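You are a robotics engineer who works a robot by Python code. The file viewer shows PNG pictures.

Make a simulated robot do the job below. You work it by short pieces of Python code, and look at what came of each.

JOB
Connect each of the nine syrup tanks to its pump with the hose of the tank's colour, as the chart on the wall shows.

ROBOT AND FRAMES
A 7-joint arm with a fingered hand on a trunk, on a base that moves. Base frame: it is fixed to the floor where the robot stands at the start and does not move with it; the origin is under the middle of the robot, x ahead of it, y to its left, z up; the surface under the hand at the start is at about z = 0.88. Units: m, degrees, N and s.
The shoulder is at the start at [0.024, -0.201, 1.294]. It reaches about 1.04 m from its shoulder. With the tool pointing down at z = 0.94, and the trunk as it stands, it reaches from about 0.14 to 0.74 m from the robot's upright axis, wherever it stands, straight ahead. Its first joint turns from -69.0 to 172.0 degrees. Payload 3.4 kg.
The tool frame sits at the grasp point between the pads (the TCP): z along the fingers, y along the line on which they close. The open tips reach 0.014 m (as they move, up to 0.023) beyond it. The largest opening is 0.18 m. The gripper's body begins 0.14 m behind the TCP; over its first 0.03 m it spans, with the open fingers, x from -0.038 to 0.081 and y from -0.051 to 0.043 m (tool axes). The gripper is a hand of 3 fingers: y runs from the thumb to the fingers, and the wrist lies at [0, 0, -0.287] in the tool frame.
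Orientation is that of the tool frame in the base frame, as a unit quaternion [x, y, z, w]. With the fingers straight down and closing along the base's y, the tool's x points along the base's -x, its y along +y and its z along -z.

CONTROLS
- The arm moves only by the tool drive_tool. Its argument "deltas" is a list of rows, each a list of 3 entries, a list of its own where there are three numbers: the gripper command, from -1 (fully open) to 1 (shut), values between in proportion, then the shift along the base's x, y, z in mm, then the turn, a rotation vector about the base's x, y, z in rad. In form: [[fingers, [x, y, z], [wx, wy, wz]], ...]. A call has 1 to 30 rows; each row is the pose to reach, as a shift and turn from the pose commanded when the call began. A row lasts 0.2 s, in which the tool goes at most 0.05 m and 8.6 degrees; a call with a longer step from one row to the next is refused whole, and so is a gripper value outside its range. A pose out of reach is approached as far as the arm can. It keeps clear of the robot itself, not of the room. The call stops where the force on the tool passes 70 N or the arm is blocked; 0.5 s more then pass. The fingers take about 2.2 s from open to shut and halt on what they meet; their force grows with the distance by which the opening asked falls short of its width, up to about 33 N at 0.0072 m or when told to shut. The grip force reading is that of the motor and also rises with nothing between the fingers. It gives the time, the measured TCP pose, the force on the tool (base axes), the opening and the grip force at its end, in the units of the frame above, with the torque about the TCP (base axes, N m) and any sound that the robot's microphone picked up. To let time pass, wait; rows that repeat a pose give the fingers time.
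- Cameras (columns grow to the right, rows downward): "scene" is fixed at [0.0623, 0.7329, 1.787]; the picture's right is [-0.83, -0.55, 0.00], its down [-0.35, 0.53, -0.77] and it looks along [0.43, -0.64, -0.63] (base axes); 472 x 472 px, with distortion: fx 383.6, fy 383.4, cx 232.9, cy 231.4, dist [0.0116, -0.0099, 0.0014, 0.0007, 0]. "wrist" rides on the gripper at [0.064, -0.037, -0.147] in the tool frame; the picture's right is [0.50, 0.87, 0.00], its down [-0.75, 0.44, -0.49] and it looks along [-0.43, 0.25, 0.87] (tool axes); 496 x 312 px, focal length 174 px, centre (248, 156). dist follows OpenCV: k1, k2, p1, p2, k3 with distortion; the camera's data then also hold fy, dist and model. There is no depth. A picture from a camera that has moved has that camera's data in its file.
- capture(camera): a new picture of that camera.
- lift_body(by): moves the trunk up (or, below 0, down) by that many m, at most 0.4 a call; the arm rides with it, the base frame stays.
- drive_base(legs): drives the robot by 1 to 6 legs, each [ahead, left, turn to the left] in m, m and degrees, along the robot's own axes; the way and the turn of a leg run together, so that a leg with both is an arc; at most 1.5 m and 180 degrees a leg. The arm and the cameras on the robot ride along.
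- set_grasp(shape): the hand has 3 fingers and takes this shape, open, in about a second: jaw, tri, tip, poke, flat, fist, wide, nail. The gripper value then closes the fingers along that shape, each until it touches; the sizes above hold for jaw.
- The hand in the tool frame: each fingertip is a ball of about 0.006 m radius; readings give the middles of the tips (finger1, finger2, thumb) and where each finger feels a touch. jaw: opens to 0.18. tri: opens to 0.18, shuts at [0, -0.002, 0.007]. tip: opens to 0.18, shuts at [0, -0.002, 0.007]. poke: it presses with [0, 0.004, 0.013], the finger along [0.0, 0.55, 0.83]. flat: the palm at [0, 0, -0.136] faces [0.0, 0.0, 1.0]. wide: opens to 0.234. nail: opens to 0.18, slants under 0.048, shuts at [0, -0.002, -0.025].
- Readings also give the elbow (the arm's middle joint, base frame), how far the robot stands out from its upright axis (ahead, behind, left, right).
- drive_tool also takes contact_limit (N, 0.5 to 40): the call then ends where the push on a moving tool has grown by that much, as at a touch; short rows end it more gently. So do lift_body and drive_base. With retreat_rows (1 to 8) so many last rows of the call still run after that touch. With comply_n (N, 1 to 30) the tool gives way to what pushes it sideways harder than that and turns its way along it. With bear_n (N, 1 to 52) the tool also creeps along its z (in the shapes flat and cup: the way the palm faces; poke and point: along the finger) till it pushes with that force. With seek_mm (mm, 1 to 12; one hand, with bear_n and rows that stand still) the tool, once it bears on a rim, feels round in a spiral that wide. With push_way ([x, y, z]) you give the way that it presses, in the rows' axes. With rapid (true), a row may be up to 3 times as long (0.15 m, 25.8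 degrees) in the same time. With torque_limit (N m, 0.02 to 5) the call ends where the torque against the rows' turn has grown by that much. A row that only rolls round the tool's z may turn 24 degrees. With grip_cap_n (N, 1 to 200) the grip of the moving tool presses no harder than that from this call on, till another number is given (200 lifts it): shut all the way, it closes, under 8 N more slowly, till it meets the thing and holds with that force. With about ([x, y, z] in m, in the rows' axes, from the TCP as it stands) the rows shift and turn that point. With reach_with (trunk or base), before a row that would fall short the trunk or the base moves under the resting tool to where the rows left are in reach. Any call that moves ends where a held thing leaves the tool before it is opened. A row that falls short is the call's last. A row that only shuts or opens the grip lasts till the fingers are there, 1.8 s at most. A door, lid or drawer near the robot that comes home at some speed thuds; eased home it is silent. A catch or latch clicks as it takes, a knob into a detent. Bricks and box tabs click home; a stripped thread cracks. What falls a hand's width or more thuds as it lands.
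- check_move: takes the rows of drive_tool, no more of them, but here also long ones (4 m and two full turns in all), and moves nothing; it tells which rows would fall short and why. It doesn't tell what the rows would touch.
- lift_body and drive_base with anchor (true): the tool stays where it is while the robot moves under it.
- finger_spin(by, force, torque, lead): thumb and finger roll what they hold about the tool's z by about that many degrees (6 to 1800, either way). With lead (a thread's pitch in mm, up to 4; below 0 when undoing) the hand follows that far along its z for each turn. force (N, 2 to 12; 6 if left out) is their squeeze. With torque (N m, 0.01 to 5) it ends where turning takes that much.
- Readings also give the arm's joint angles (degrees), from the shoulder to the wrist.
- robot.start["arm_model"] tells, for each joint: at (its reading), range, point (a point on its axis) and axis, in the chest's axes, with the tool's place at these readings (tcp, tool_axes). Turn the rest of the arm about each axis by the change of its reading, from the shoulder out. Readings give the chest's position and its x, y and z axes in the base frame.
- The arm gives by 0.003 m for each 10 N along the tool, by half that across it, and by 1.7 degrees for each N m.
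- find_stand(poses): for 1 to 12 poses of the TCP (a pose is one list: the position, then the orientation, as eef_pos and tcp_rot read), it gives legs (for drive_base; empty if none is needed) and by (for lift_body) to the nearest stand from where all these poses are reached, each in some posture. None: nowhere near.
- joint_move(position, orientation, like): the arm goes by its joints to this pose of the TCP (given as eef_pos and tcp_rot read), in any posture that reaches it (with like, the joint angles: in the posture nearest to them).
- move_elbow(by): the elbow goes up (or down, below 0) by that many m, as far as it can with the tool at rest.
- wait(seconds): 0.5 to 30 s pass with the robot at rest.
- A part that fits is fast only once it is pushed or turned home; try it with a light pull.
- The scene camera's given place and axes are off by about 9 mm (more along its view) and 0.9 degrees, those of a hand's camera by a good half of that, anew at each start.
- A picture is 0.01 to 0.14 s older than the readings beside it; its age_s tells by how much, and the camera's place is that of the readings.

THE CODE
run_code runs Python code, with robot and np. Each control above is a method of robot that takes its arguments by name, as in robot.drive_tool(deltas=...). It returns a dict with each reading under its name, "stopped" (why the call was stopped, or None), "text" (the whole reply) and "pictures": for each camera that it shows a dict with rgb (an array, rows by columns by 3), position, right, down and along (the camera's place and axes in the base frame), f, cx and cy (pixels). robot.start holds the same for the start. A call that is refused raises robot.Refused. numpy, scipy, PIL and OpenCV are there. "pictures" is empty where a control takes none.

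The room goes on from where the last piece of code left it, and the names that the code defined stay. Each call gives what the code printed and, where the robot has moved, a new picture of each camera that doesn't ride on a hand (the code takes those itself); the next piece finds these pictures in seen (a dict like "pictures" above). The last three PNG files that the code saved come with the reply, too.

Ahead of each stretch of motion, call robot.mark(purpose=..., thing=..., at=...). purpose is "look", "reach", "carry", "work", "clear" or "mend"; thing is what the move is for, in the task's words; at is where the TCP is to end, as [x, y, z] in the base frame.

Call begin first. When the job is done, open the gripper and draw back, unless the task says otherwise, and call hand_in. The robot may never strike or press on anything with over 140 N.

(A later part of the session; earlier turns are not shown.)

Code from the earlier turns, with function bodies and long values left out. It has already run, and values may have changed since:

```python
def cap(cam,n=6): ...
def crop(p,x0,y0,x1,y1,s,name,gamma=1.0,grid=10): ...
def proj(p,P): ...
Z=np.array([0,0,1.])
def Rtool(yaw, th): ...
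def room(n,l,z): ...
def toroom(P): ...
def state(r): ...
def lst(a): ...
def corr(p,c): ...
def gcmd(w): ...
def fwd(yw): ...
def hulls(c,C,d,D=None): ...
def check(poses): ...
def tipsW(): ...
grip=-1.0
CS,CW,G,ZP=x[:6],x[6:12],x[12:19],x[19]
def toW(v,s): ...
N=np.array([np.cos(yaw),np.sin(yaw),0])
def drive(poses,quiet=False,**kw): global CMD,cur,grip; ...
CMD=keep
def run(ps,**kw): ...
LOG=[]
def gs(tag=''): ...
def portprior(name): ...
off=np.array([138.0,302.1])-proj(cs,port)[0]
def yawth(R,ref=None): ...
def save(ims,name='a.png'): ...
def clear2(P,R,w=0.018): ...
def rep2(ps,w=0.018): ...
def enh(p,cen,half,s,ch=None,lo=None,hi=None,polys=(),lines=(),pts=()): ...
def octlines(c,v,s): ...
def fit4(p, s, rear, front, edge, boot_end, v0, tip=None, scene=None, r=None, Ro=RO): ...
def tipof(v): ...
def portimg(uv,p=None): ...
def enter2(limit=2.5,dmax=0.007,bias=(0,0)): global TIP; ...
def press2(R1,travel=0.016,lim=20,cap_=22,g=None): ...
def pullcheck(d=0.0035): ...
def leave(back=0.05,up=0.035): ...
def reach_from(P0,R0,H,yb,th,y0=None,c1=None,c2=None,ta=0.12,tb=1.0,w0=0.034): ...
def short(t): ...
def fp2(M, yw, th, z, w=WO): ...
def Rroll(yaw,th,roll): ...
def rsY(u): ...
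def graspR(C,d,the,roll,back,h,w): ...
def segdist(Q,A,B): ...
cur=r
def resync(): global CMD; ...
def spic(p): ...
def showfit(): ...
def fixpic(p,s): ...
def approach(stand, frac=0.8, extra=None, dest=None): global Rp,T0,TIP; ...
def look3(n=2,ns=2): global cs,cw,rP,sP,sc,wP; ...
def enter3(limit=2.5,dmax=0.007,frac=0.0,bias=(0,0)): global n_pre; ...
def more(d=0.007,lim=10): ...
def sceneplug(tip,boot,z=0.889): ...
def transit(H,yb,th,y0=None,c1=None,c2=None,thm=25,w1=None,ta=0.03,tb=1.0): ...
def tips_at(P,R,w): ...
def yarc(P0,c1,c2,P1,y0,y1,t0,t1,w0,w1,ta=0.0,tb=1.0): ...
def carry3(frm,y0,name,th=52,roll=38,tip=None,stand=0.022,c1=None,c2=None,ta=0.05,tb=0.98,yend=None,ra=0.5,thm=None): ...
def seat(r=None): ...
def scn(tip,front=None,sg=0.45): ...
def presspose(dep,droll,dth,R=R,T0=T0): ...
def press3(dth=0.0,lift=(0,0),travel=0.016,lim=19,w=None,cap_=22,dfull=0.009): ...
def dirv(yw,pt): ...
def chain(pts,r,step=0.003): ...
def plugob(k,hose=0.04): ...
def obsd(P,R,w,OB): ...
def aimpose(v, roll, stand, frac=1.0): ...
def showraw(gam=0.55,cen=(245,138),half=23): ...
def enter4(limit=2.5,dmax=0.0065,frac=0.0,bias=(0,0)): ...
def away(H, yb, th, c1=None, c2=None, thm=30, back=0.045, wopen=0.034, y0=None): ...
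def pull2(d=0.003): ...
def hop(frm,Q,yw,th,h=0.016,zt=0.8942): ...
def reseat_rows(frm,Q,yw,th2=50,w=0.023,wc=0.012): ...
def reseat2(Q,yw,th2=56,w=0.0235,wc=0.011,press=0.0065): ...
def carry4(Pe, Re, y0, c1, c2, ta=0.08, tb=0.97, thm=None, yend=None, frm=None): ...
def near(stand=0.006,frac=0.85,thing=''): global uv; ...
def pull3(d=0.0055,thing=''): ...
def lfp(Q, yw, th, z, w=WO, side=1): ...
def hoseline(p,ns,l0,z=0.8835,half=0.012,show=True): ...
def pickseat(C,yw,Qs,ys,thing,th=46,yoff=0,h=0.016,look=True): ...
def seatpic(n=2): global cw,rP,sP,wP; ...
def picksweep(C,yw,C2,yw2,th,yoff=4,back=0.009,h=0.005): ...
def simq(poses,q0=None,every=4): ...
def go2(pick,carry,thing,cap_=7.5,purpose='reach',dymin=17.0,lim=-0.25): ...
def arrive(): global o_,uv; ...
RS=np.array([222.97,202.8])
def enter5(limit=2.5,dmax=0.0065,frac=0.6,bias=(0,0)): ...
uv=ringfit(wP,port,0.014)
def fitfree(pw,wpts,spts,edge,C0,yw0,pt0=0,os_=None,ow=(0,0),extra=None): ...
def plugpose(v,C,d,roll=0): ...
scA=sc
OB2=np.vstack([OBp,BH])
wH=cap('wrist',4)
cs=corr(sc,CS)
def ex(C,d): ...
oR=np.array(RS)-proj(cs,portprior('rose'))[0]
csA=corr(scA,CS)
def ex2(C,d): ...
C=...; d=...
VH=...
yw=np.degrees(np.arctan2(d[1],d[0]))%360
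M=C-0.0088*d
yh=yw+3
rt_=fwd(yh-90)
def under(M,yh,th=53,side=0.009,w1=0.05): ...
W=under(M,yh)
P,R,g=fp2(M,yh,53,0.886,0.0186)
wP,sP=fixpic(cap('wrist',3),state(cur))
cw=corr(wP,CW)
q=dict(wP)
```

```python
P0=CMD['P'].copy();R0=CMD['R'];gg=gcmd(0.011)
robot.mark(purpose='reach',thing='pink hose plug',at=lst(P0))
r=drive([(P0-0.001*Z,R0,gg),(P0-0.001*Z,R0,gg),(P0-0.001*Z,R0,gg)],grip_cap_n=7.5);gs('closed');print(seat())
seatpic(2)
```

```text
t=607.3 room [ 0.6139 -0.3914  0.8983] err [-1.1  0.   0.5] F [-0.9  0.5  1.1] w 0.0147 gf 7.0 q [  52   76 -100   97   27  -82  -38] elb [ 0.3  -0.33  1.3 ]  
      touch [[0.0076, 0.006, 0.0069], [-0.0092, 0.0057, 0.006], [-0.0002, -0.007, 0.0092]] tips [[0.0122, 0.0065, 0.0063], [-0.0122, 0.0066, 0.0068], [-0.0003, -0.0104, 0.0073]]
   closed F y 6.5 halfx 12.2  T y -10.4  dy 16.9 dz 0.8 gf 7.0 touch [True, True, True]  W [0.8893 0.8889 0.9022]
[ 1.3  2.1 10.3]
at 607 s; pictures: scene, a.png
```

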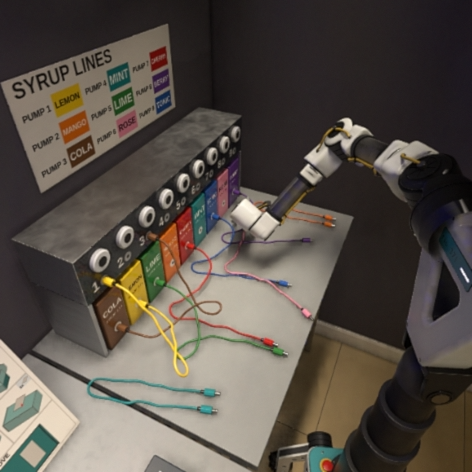

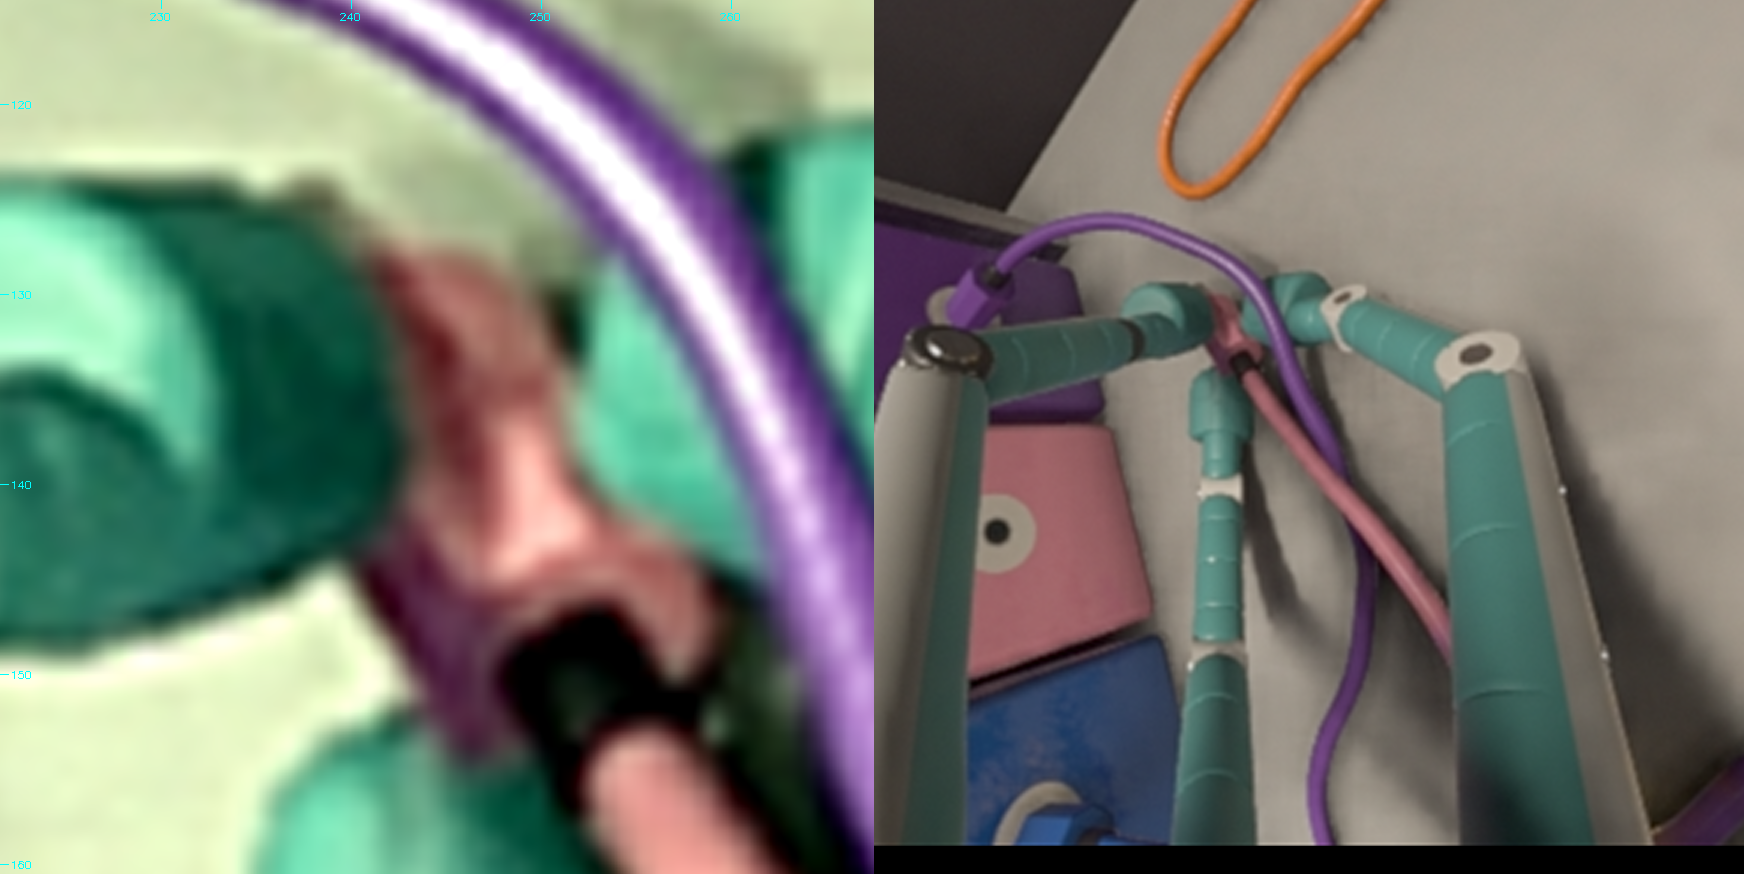

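```python
s=state(cur);Fm=s['P']+s['R']@np.array([0,0.007,0.0065]);Fm[:2]+=(CMD['P']-s['P'])[:2]*0.5
R2=Rtool(yh,57);E=np.r_[Fm[:2],0.8852]-R2@np.array([0,0.007,0.0065])
R1=Rtool(yh,55);E1=np.r_[Fm[:2],0.8878]-R1@np.array([0,0.007,0.0065])
print(obsd(E,R2,0.02,OB2),obsd(E,R2,0.02,VH))
go=gcmd(0.024);gg=gcmd(0.010)
r=drive([(E1,R1,go),(E,R2,go),(E,R2,gcmd(0.018)),(E,R2,gg),(E,R2,gg),(E,R2,gg)],grip_cap_n=7.5);gs('reseated');print(seat())
seatpic(2)
```

```text
0.007586527426292401 0.008923649291289224
t=609.3 room [ 0.6137 -0.3906  0.8954] err [-0.5  0.1  0.8] F [-0.4  0.2  1.2] w 0.0191 gf 7.5 q [  51   74 -101   95   24  -85  -36] elb [ 0.3  -0.33  1.29]  
      touch [[0.0095, 0.0051, 0.0059], [-0.0092, 0.005, 0.0067], [0.0, -0.009, 0.0083]] tips [[0.0119, 0.0057, 0.0073], [-0.0119, 0.0051, 0.0061], [-0.0004, -0.0129, 0.0058]]
   reseated F y 5.4 halfx 11.9  T y -12.9  dy 18.3 dz -0.9 gf 7.5 touch [True, True, True]  W [0.8867 0.8877 0.903 ]
[-0.  -0.5 10.4]
at 609 s; pictures: scene, a.png
```

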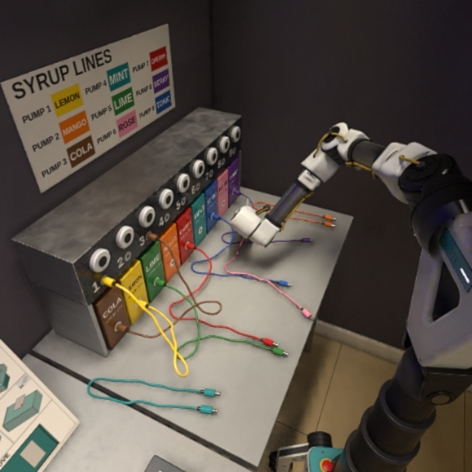

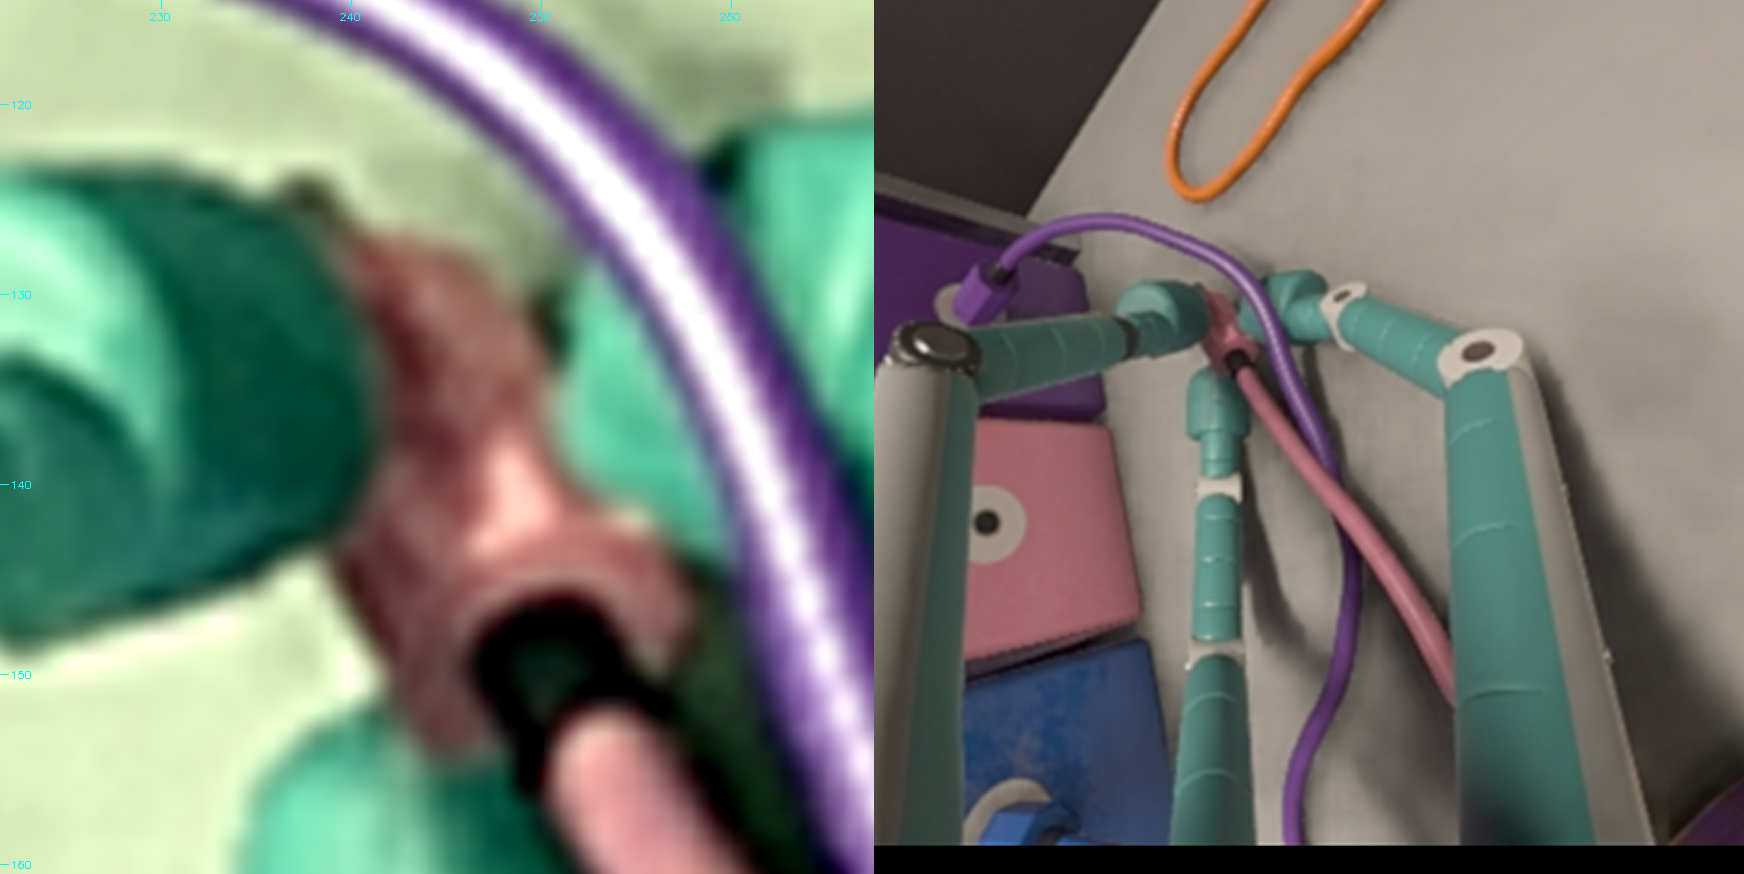

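```python
port=portprior('rose')
def X(a,b): return (222+a/19-0.5,115+b/19-0.5)
v0=np.r_[sP['R'].T@(C-sP['P']),66,0,0]
v=fit4(wP,sP,{},{},[X(*e) for e in[(330,560),(380,660),(420,740),(460,760),(690,600),(680,650),(645,520),(530,320),(495,265),(440,238),(380,232)]],X(598,745),v0,tip=X(305,218))
C_,d_=toW(v,sP);print(toroom(C_).round(4))
q=dict(wP);q['rgb']=255*(wP['rgb']/255)**0.6
save([enh(q,(245,138),23,19,lines=octlines(cw,v,sP),polys=hulls(cw,C_,d_)[1:])])
Pe,Re=aimpose(v,0,0.018);print(toroom(Pe),yawth(Re,370),clear2(Pe,Re),clear2(Pe+0.031*N,Re),obsd(Pe+0.031*N,Re,0.018,OB2))
cy=carry4(Pe,Re,299,room(0.0,-0.003,0.04),room(-0.02,0,0.005),ta=0.15)
rep2(cy);print([round(obsd(P,R,0.018,OB2),3) for P,R,g in cy])
```

```text
v [  -0.0005   -0.0016    0.012    62.2136    3.2813 -188.171 ] sd [0.5 0.3 1.3 1.  0.8 3.6] 
res [-0.6 -0.6  0.1  0.4 -0.2  0.8 -0.8 -0.1 -0.2  0.5  0.5  0.4  0.6  0.  -0.2 -0.2  0.3  0.1  0.5]
along [-6.9 -9.  -0.2] above [-4.3 -3.2 12.9] side [ 11.6 -12.1  -1.1] tip px [237.6 125.9] dir [ 0.289 -0.953 -0.093] tip rel [-77.5 -60.2 -52.5]
[ 0.6183 -0.3999  0.8903]
[ 0.6481 -0.3656  0.9446] (np.float64(372.0322507566382), np.float64(62.213581255449924)) [0.0348 0.1364 0.0474 0.193 ] [0.0038 0.125  0.0474 0.193 ] 0.042065470367947944
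rows 13 clear face/head/table/wall [0.035 0.127 0.    0.193] | every row is in reach
[np.float64(0.009), np.float64(0.01), np.float64(0.012), np.float64(0.017), np.float64(0.021), np.float64(0.027), np.float64(0.035), np.float64(0.043), np.float64(0.046), np.float64(0.048), np.float64(0.05), np.float64(0.052), np.float64(0.051)]
at 609 s; pictures: scene, a.png
```

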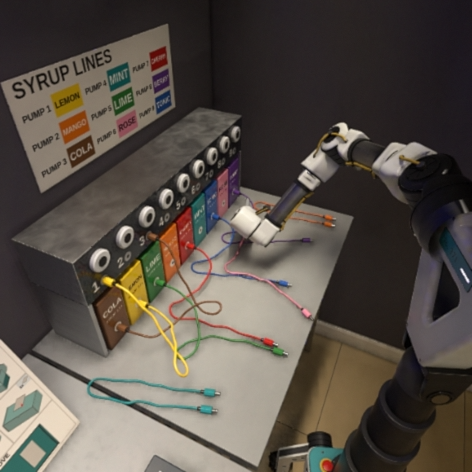

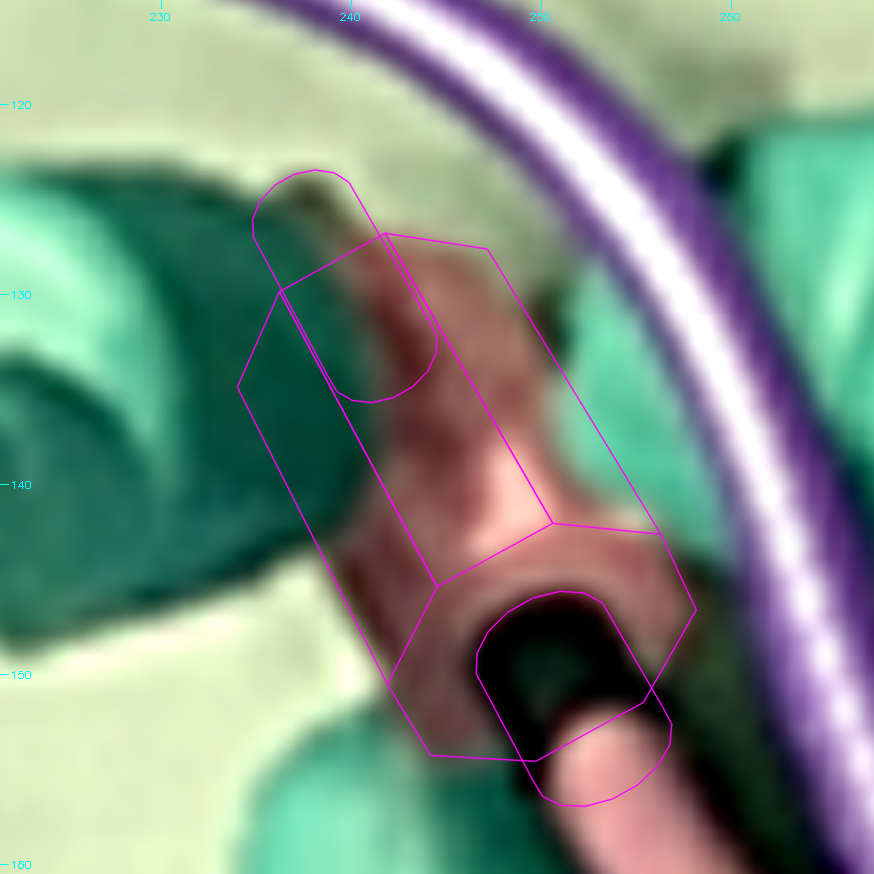

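```python
cy=carry4(Pe,Re,299,room(0.005,0.008,0.04),room(-0.02,0,0.005),ta=0.12)
robot.mark(purpose='carry',thing='pink hose plug to the rose tank',at=lst(Pe))
r=run(cy);gs('carried')
arrive()
```

```text
t=613.2 room [ 0.6472 -0.3649  0.9452] err [-0.8  0.6  0.6] F [-0.4  0.6 -1.3] w 0.0181 gf 8.0 q [  45   97 -105   83  -82  -30    7] elb [ 0.2  -0.4   1.38]  
      touch [[0.0074, 0.0049, 0.0058], [-0.0103, 0.005, 0.0057], [0.0006, -0.0065, 0.0062]] tips [[0.0116, 0.006, 0.0053], [-0.0135, 0.0045, 0.0066], [0.0, -0.0114, 0.0053]]
   carried F y 5.2 halfx 12.6  T y -11.4  dy 16.6 dz -0.6 gf 8.0 touch [True, True, True]  W [0.9374 0.9381 0.9528]
ring px [232.96 115.96] shift [-0.37  0.07] n 63 rms 0.2
wrist x0,y0 222 115 s19 | scene x0,y0 214 191 s36 offset 874
at 613 s; pictures: scene, p.png, a.png, b.png
```

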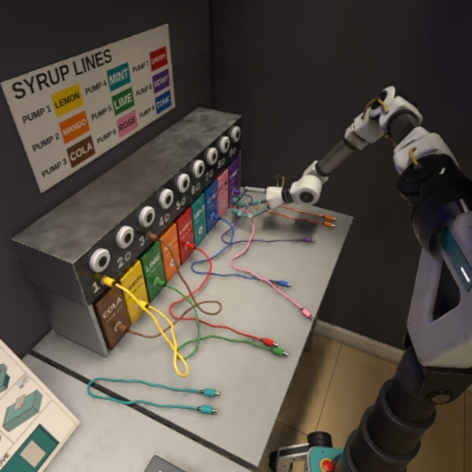

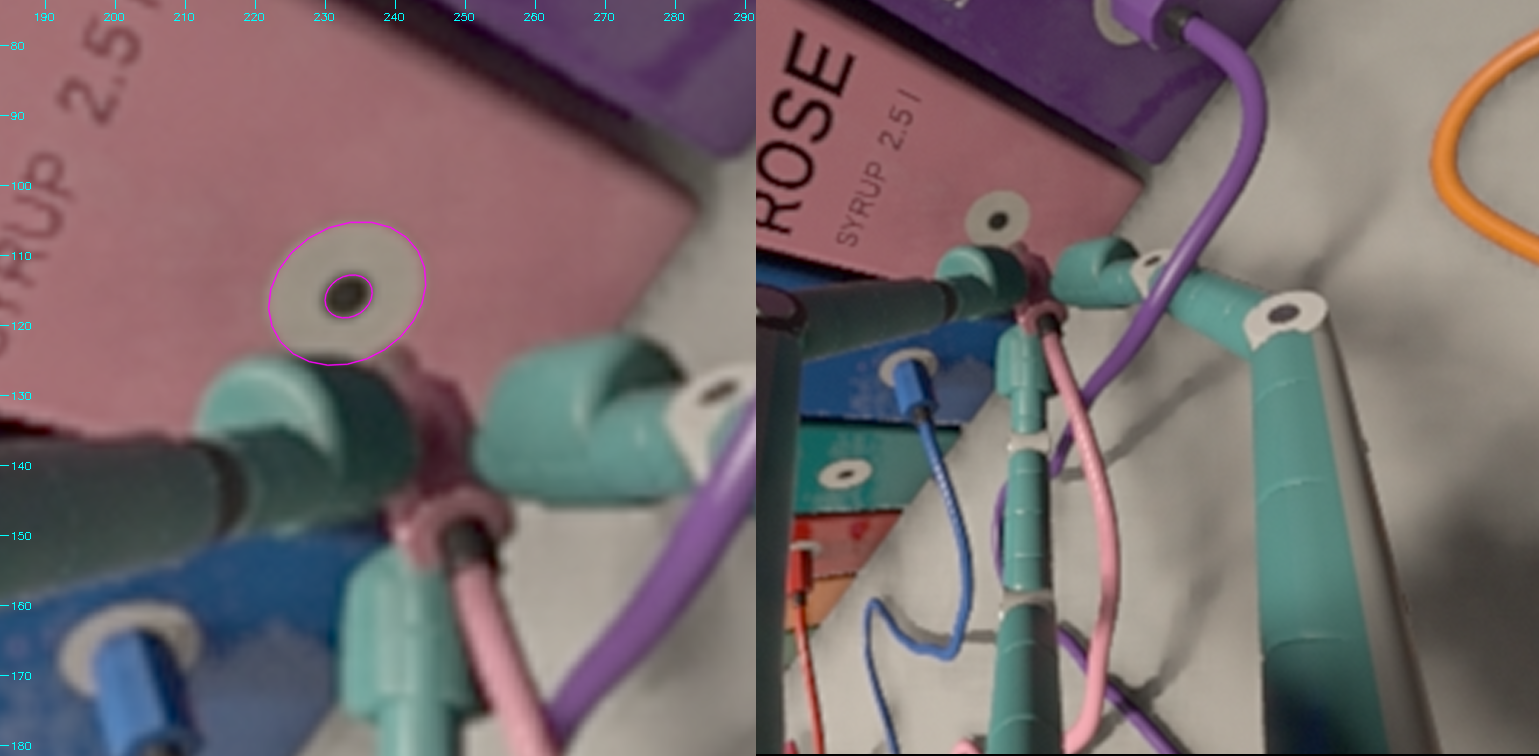

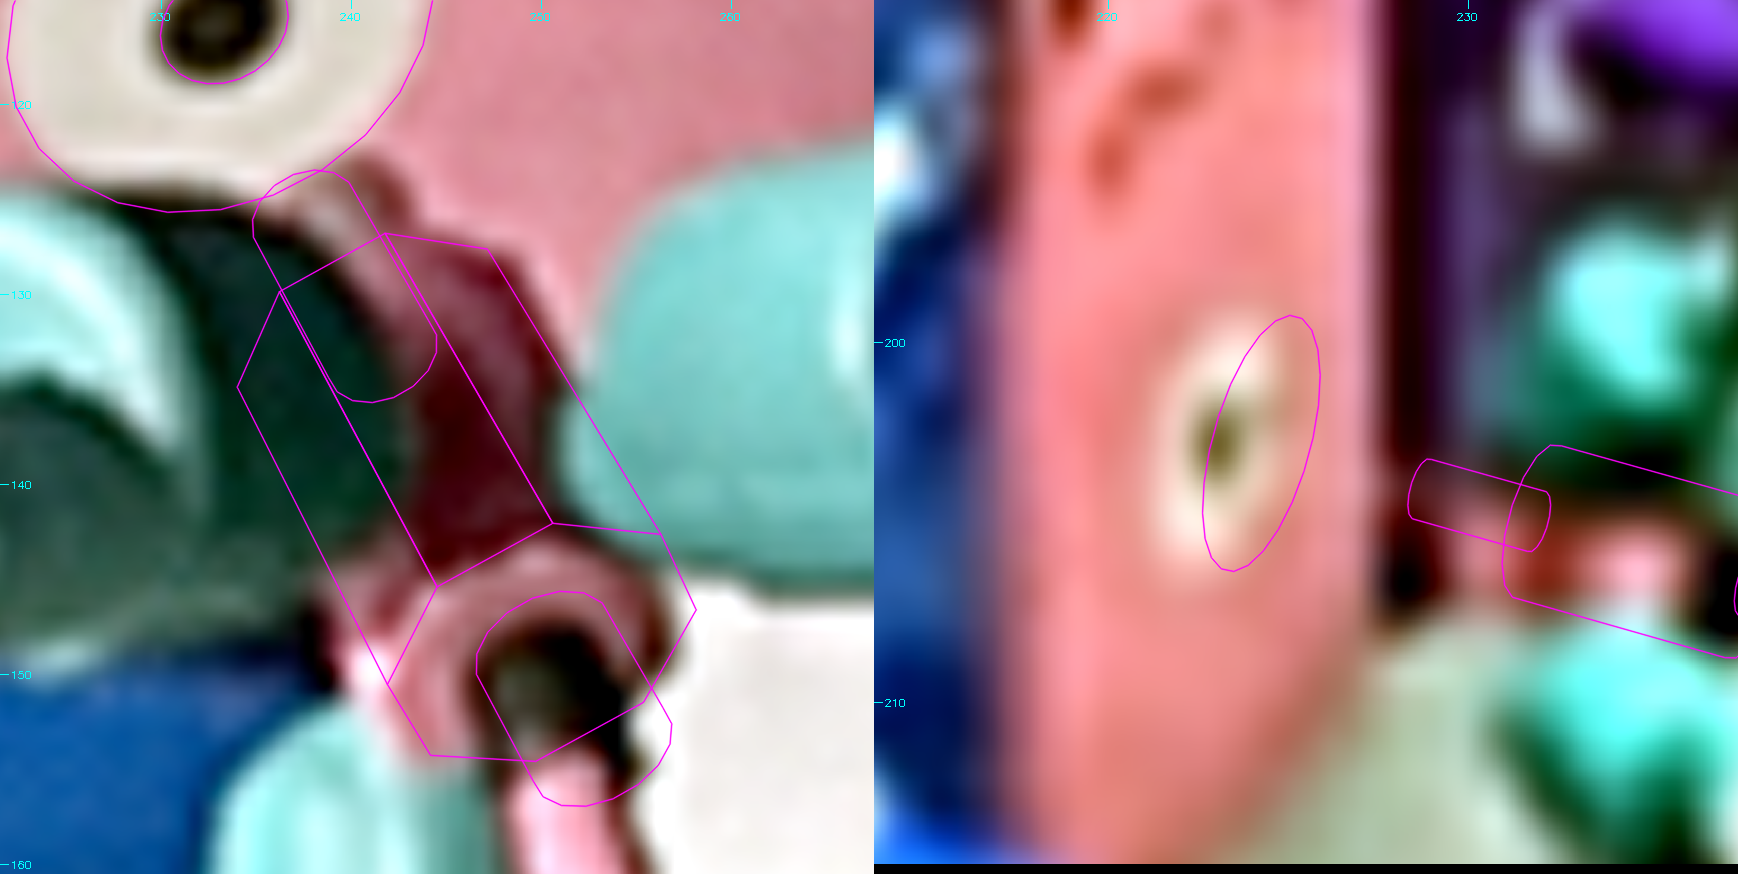

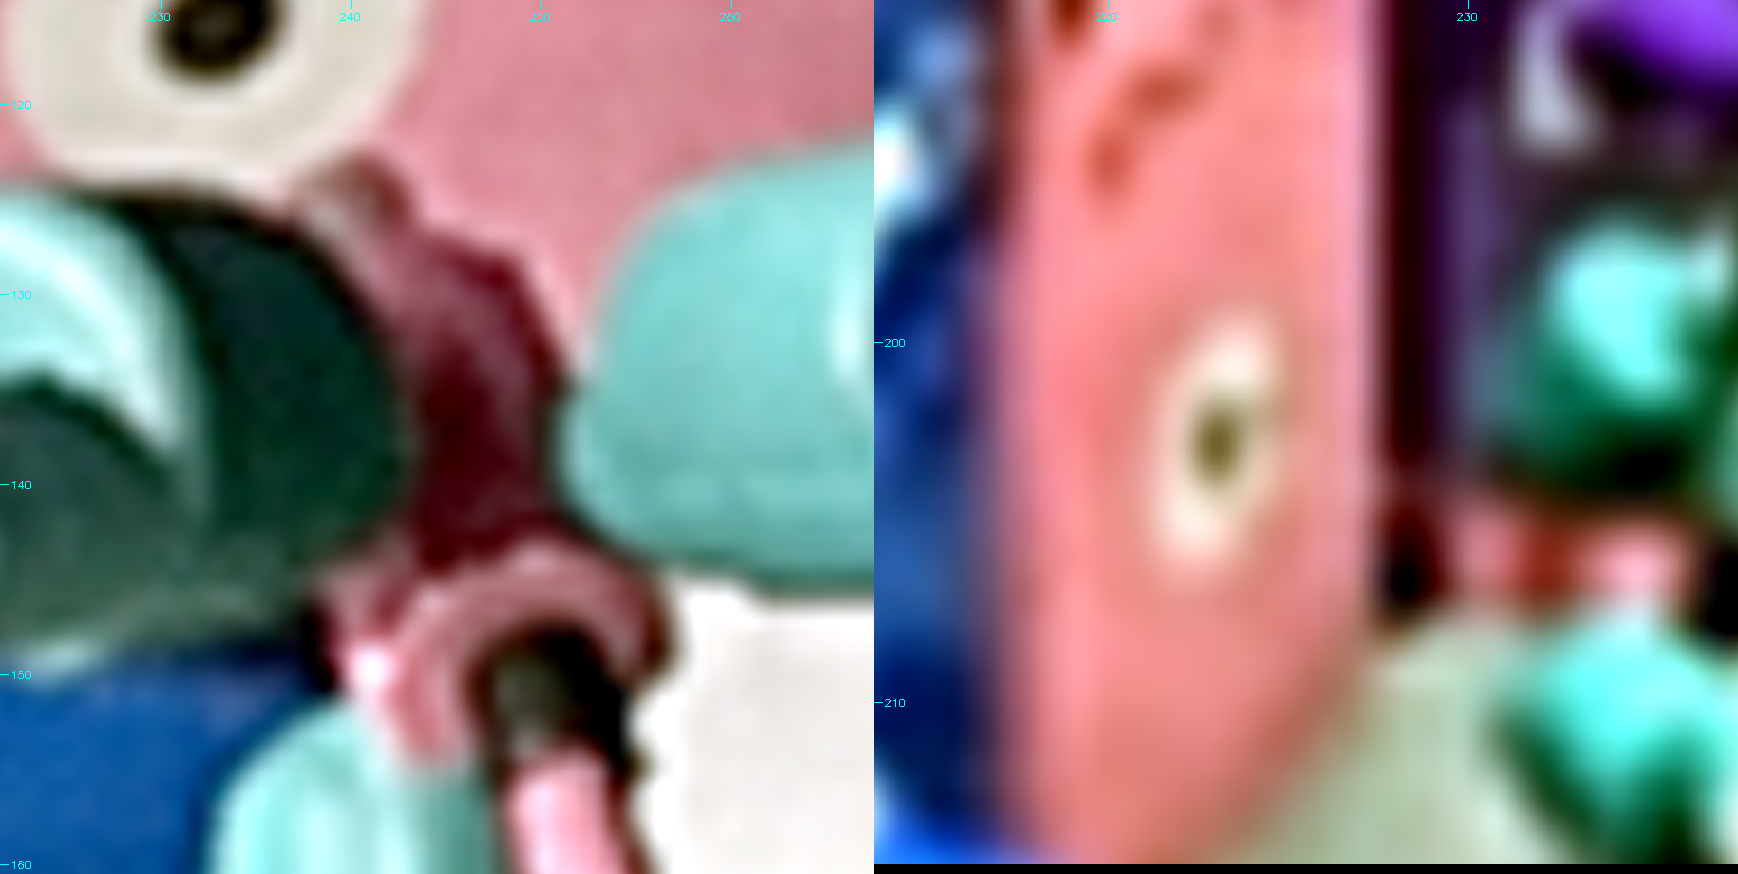

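```python
port=portimg(uv);o_=np.array((223.0,202.8))-proj(cs,port)[0];print(toroom(port))
def S(a,b,x0,y0): return (x0+(a-874)/36-0.5,y0+b/36-0.5)
v=fit4(wP,sP,{},{},[X(*e) for e in[(420,232),(470,243),(515,258),(545,325),(335,662),(378,720),(418,765),(450,768),(681,645),(660,590),(665,678)]],X(560,785),v,tip=X(357,207),scene=scn(S(1385,497,214,191),sg=0.9))
showraw()
```

```text
[ 0.7032 -0.3641  0.9408]
v [  -0.0007   -0.0013    0.0114   66.848     8.4891 -185.4798] sd [0.5 0.3 1.2 0.9 0.9 4.2] 
res [ 0.6  0.6 -0.1 -0.7  1.6 -0.4 -0.1 -0.3  0.3  0.4  0.9 -0.  -0.2 -0.1 -0.3  0.2 -0.  -0.3 -0.5  0.3  0.8]
along [-6.8 -8.7 -1.7] above [-4.3 -3.4 11.7] side [ 12.3 -12.8  -0.2] tip px [240.2 125.3] dir [ 0.992 -0.095 -0.081] tip rel [-20.2  -1.2  -1.6]
wrist x0,y0 222 115 s19 | scene x0,y0 214 191 s36 offset 874
at 613 s; pictures: a.png, b.png
```

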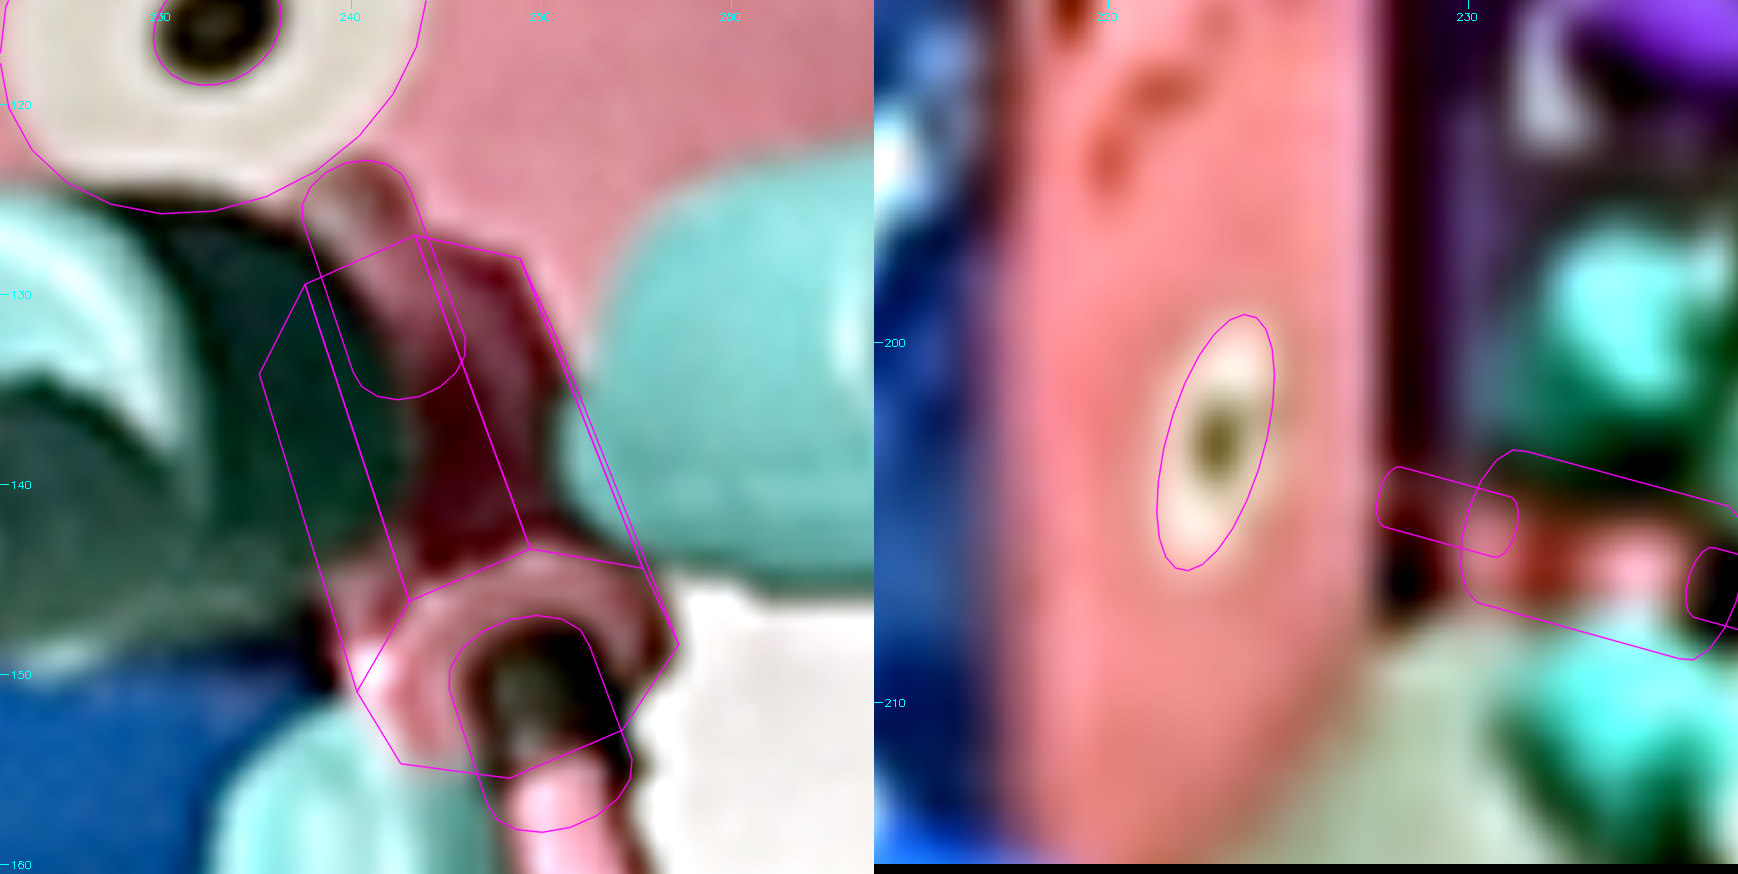

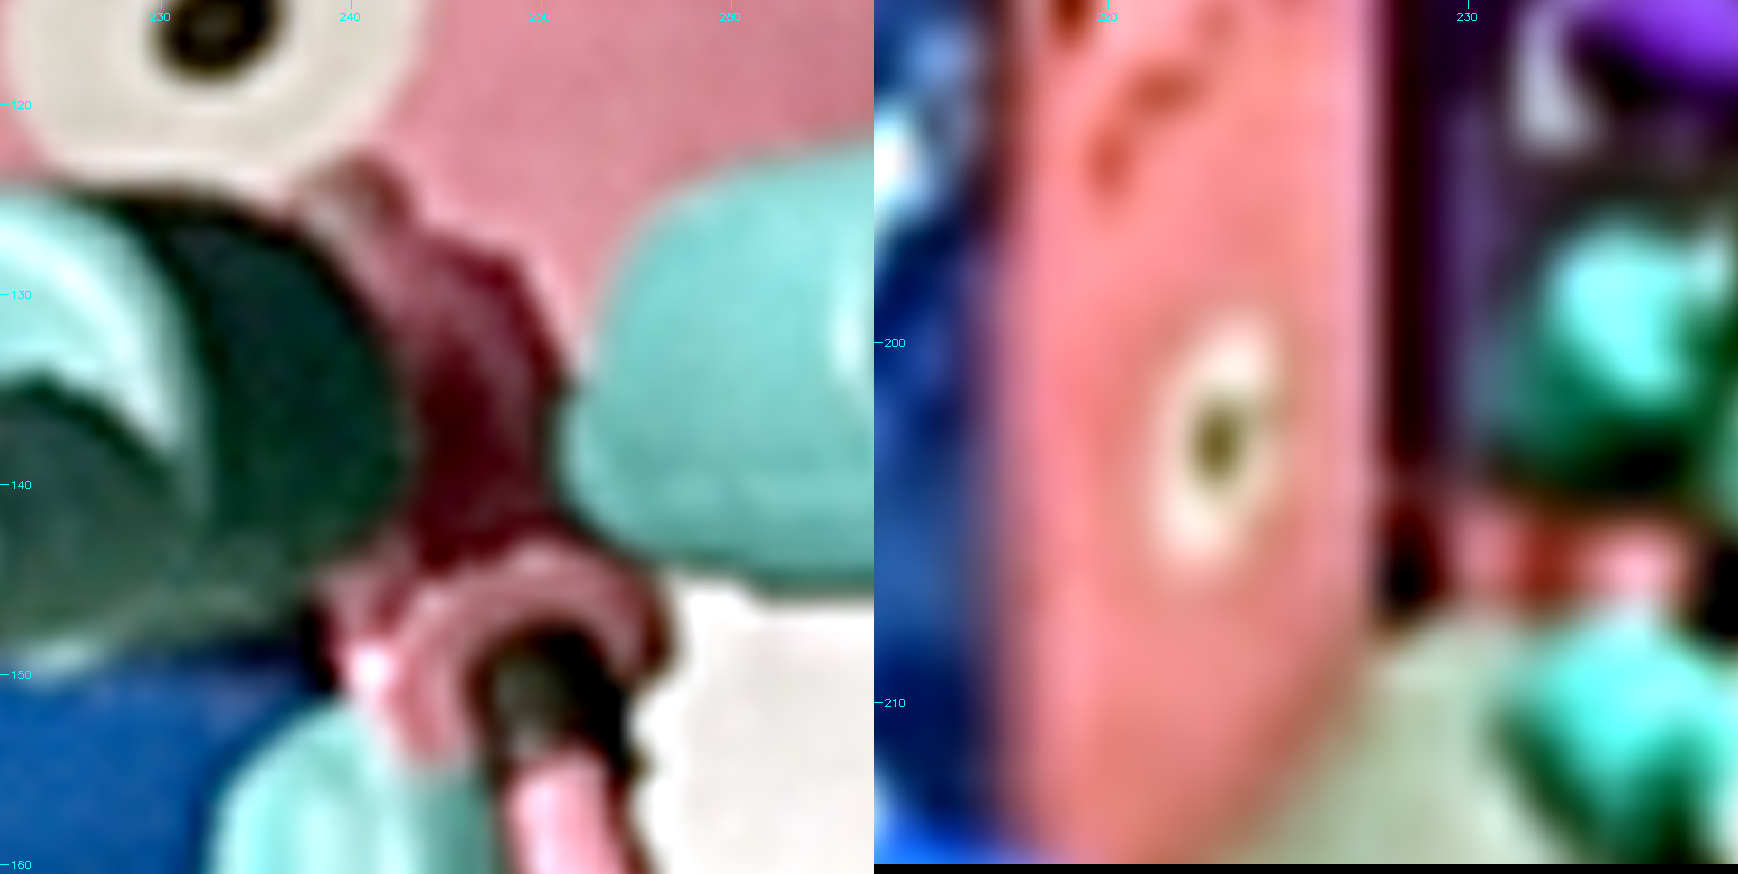

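```python
near(thing='pink hose plug into the rose tank')
```

```text
t=614.5 room [ 0.662  -0.3661  0.9444] err [0.1 1.2 0.7] F [-1.9  1.  -1.2] w 0.0181 gf 7.5 q [  45   95 -105   77  -94  -34   17] elb [ 0.21 -0.39  1.37]  
      touch [[0.007, 0.0055, 0.0058], [-0.0099, 0.0055, 0.0067], [-0.0001, -0.0074, 0.0078]] tips [[0.0116, 0.006, 0.0053], [-0.0135, 0.0045, 0.0066], [0.0, -0.0114, 0.0053]]
   near F y 5.2 halfx 12.6  T y -11.4  dy 16.6 dz -0.6 gf 7.5 touch [True, True, True]  W [0.9368 0.9375 0.9526]
ring px [239.13 122.03] shift [ 0.01 -0.46] n 51 rms 0.19
wrist x0,y0 222 115 s19 | scene x0,y0 214 191 s36 offset 874
at 615 s; pictures: scene, p.png, a.png, b.png
```

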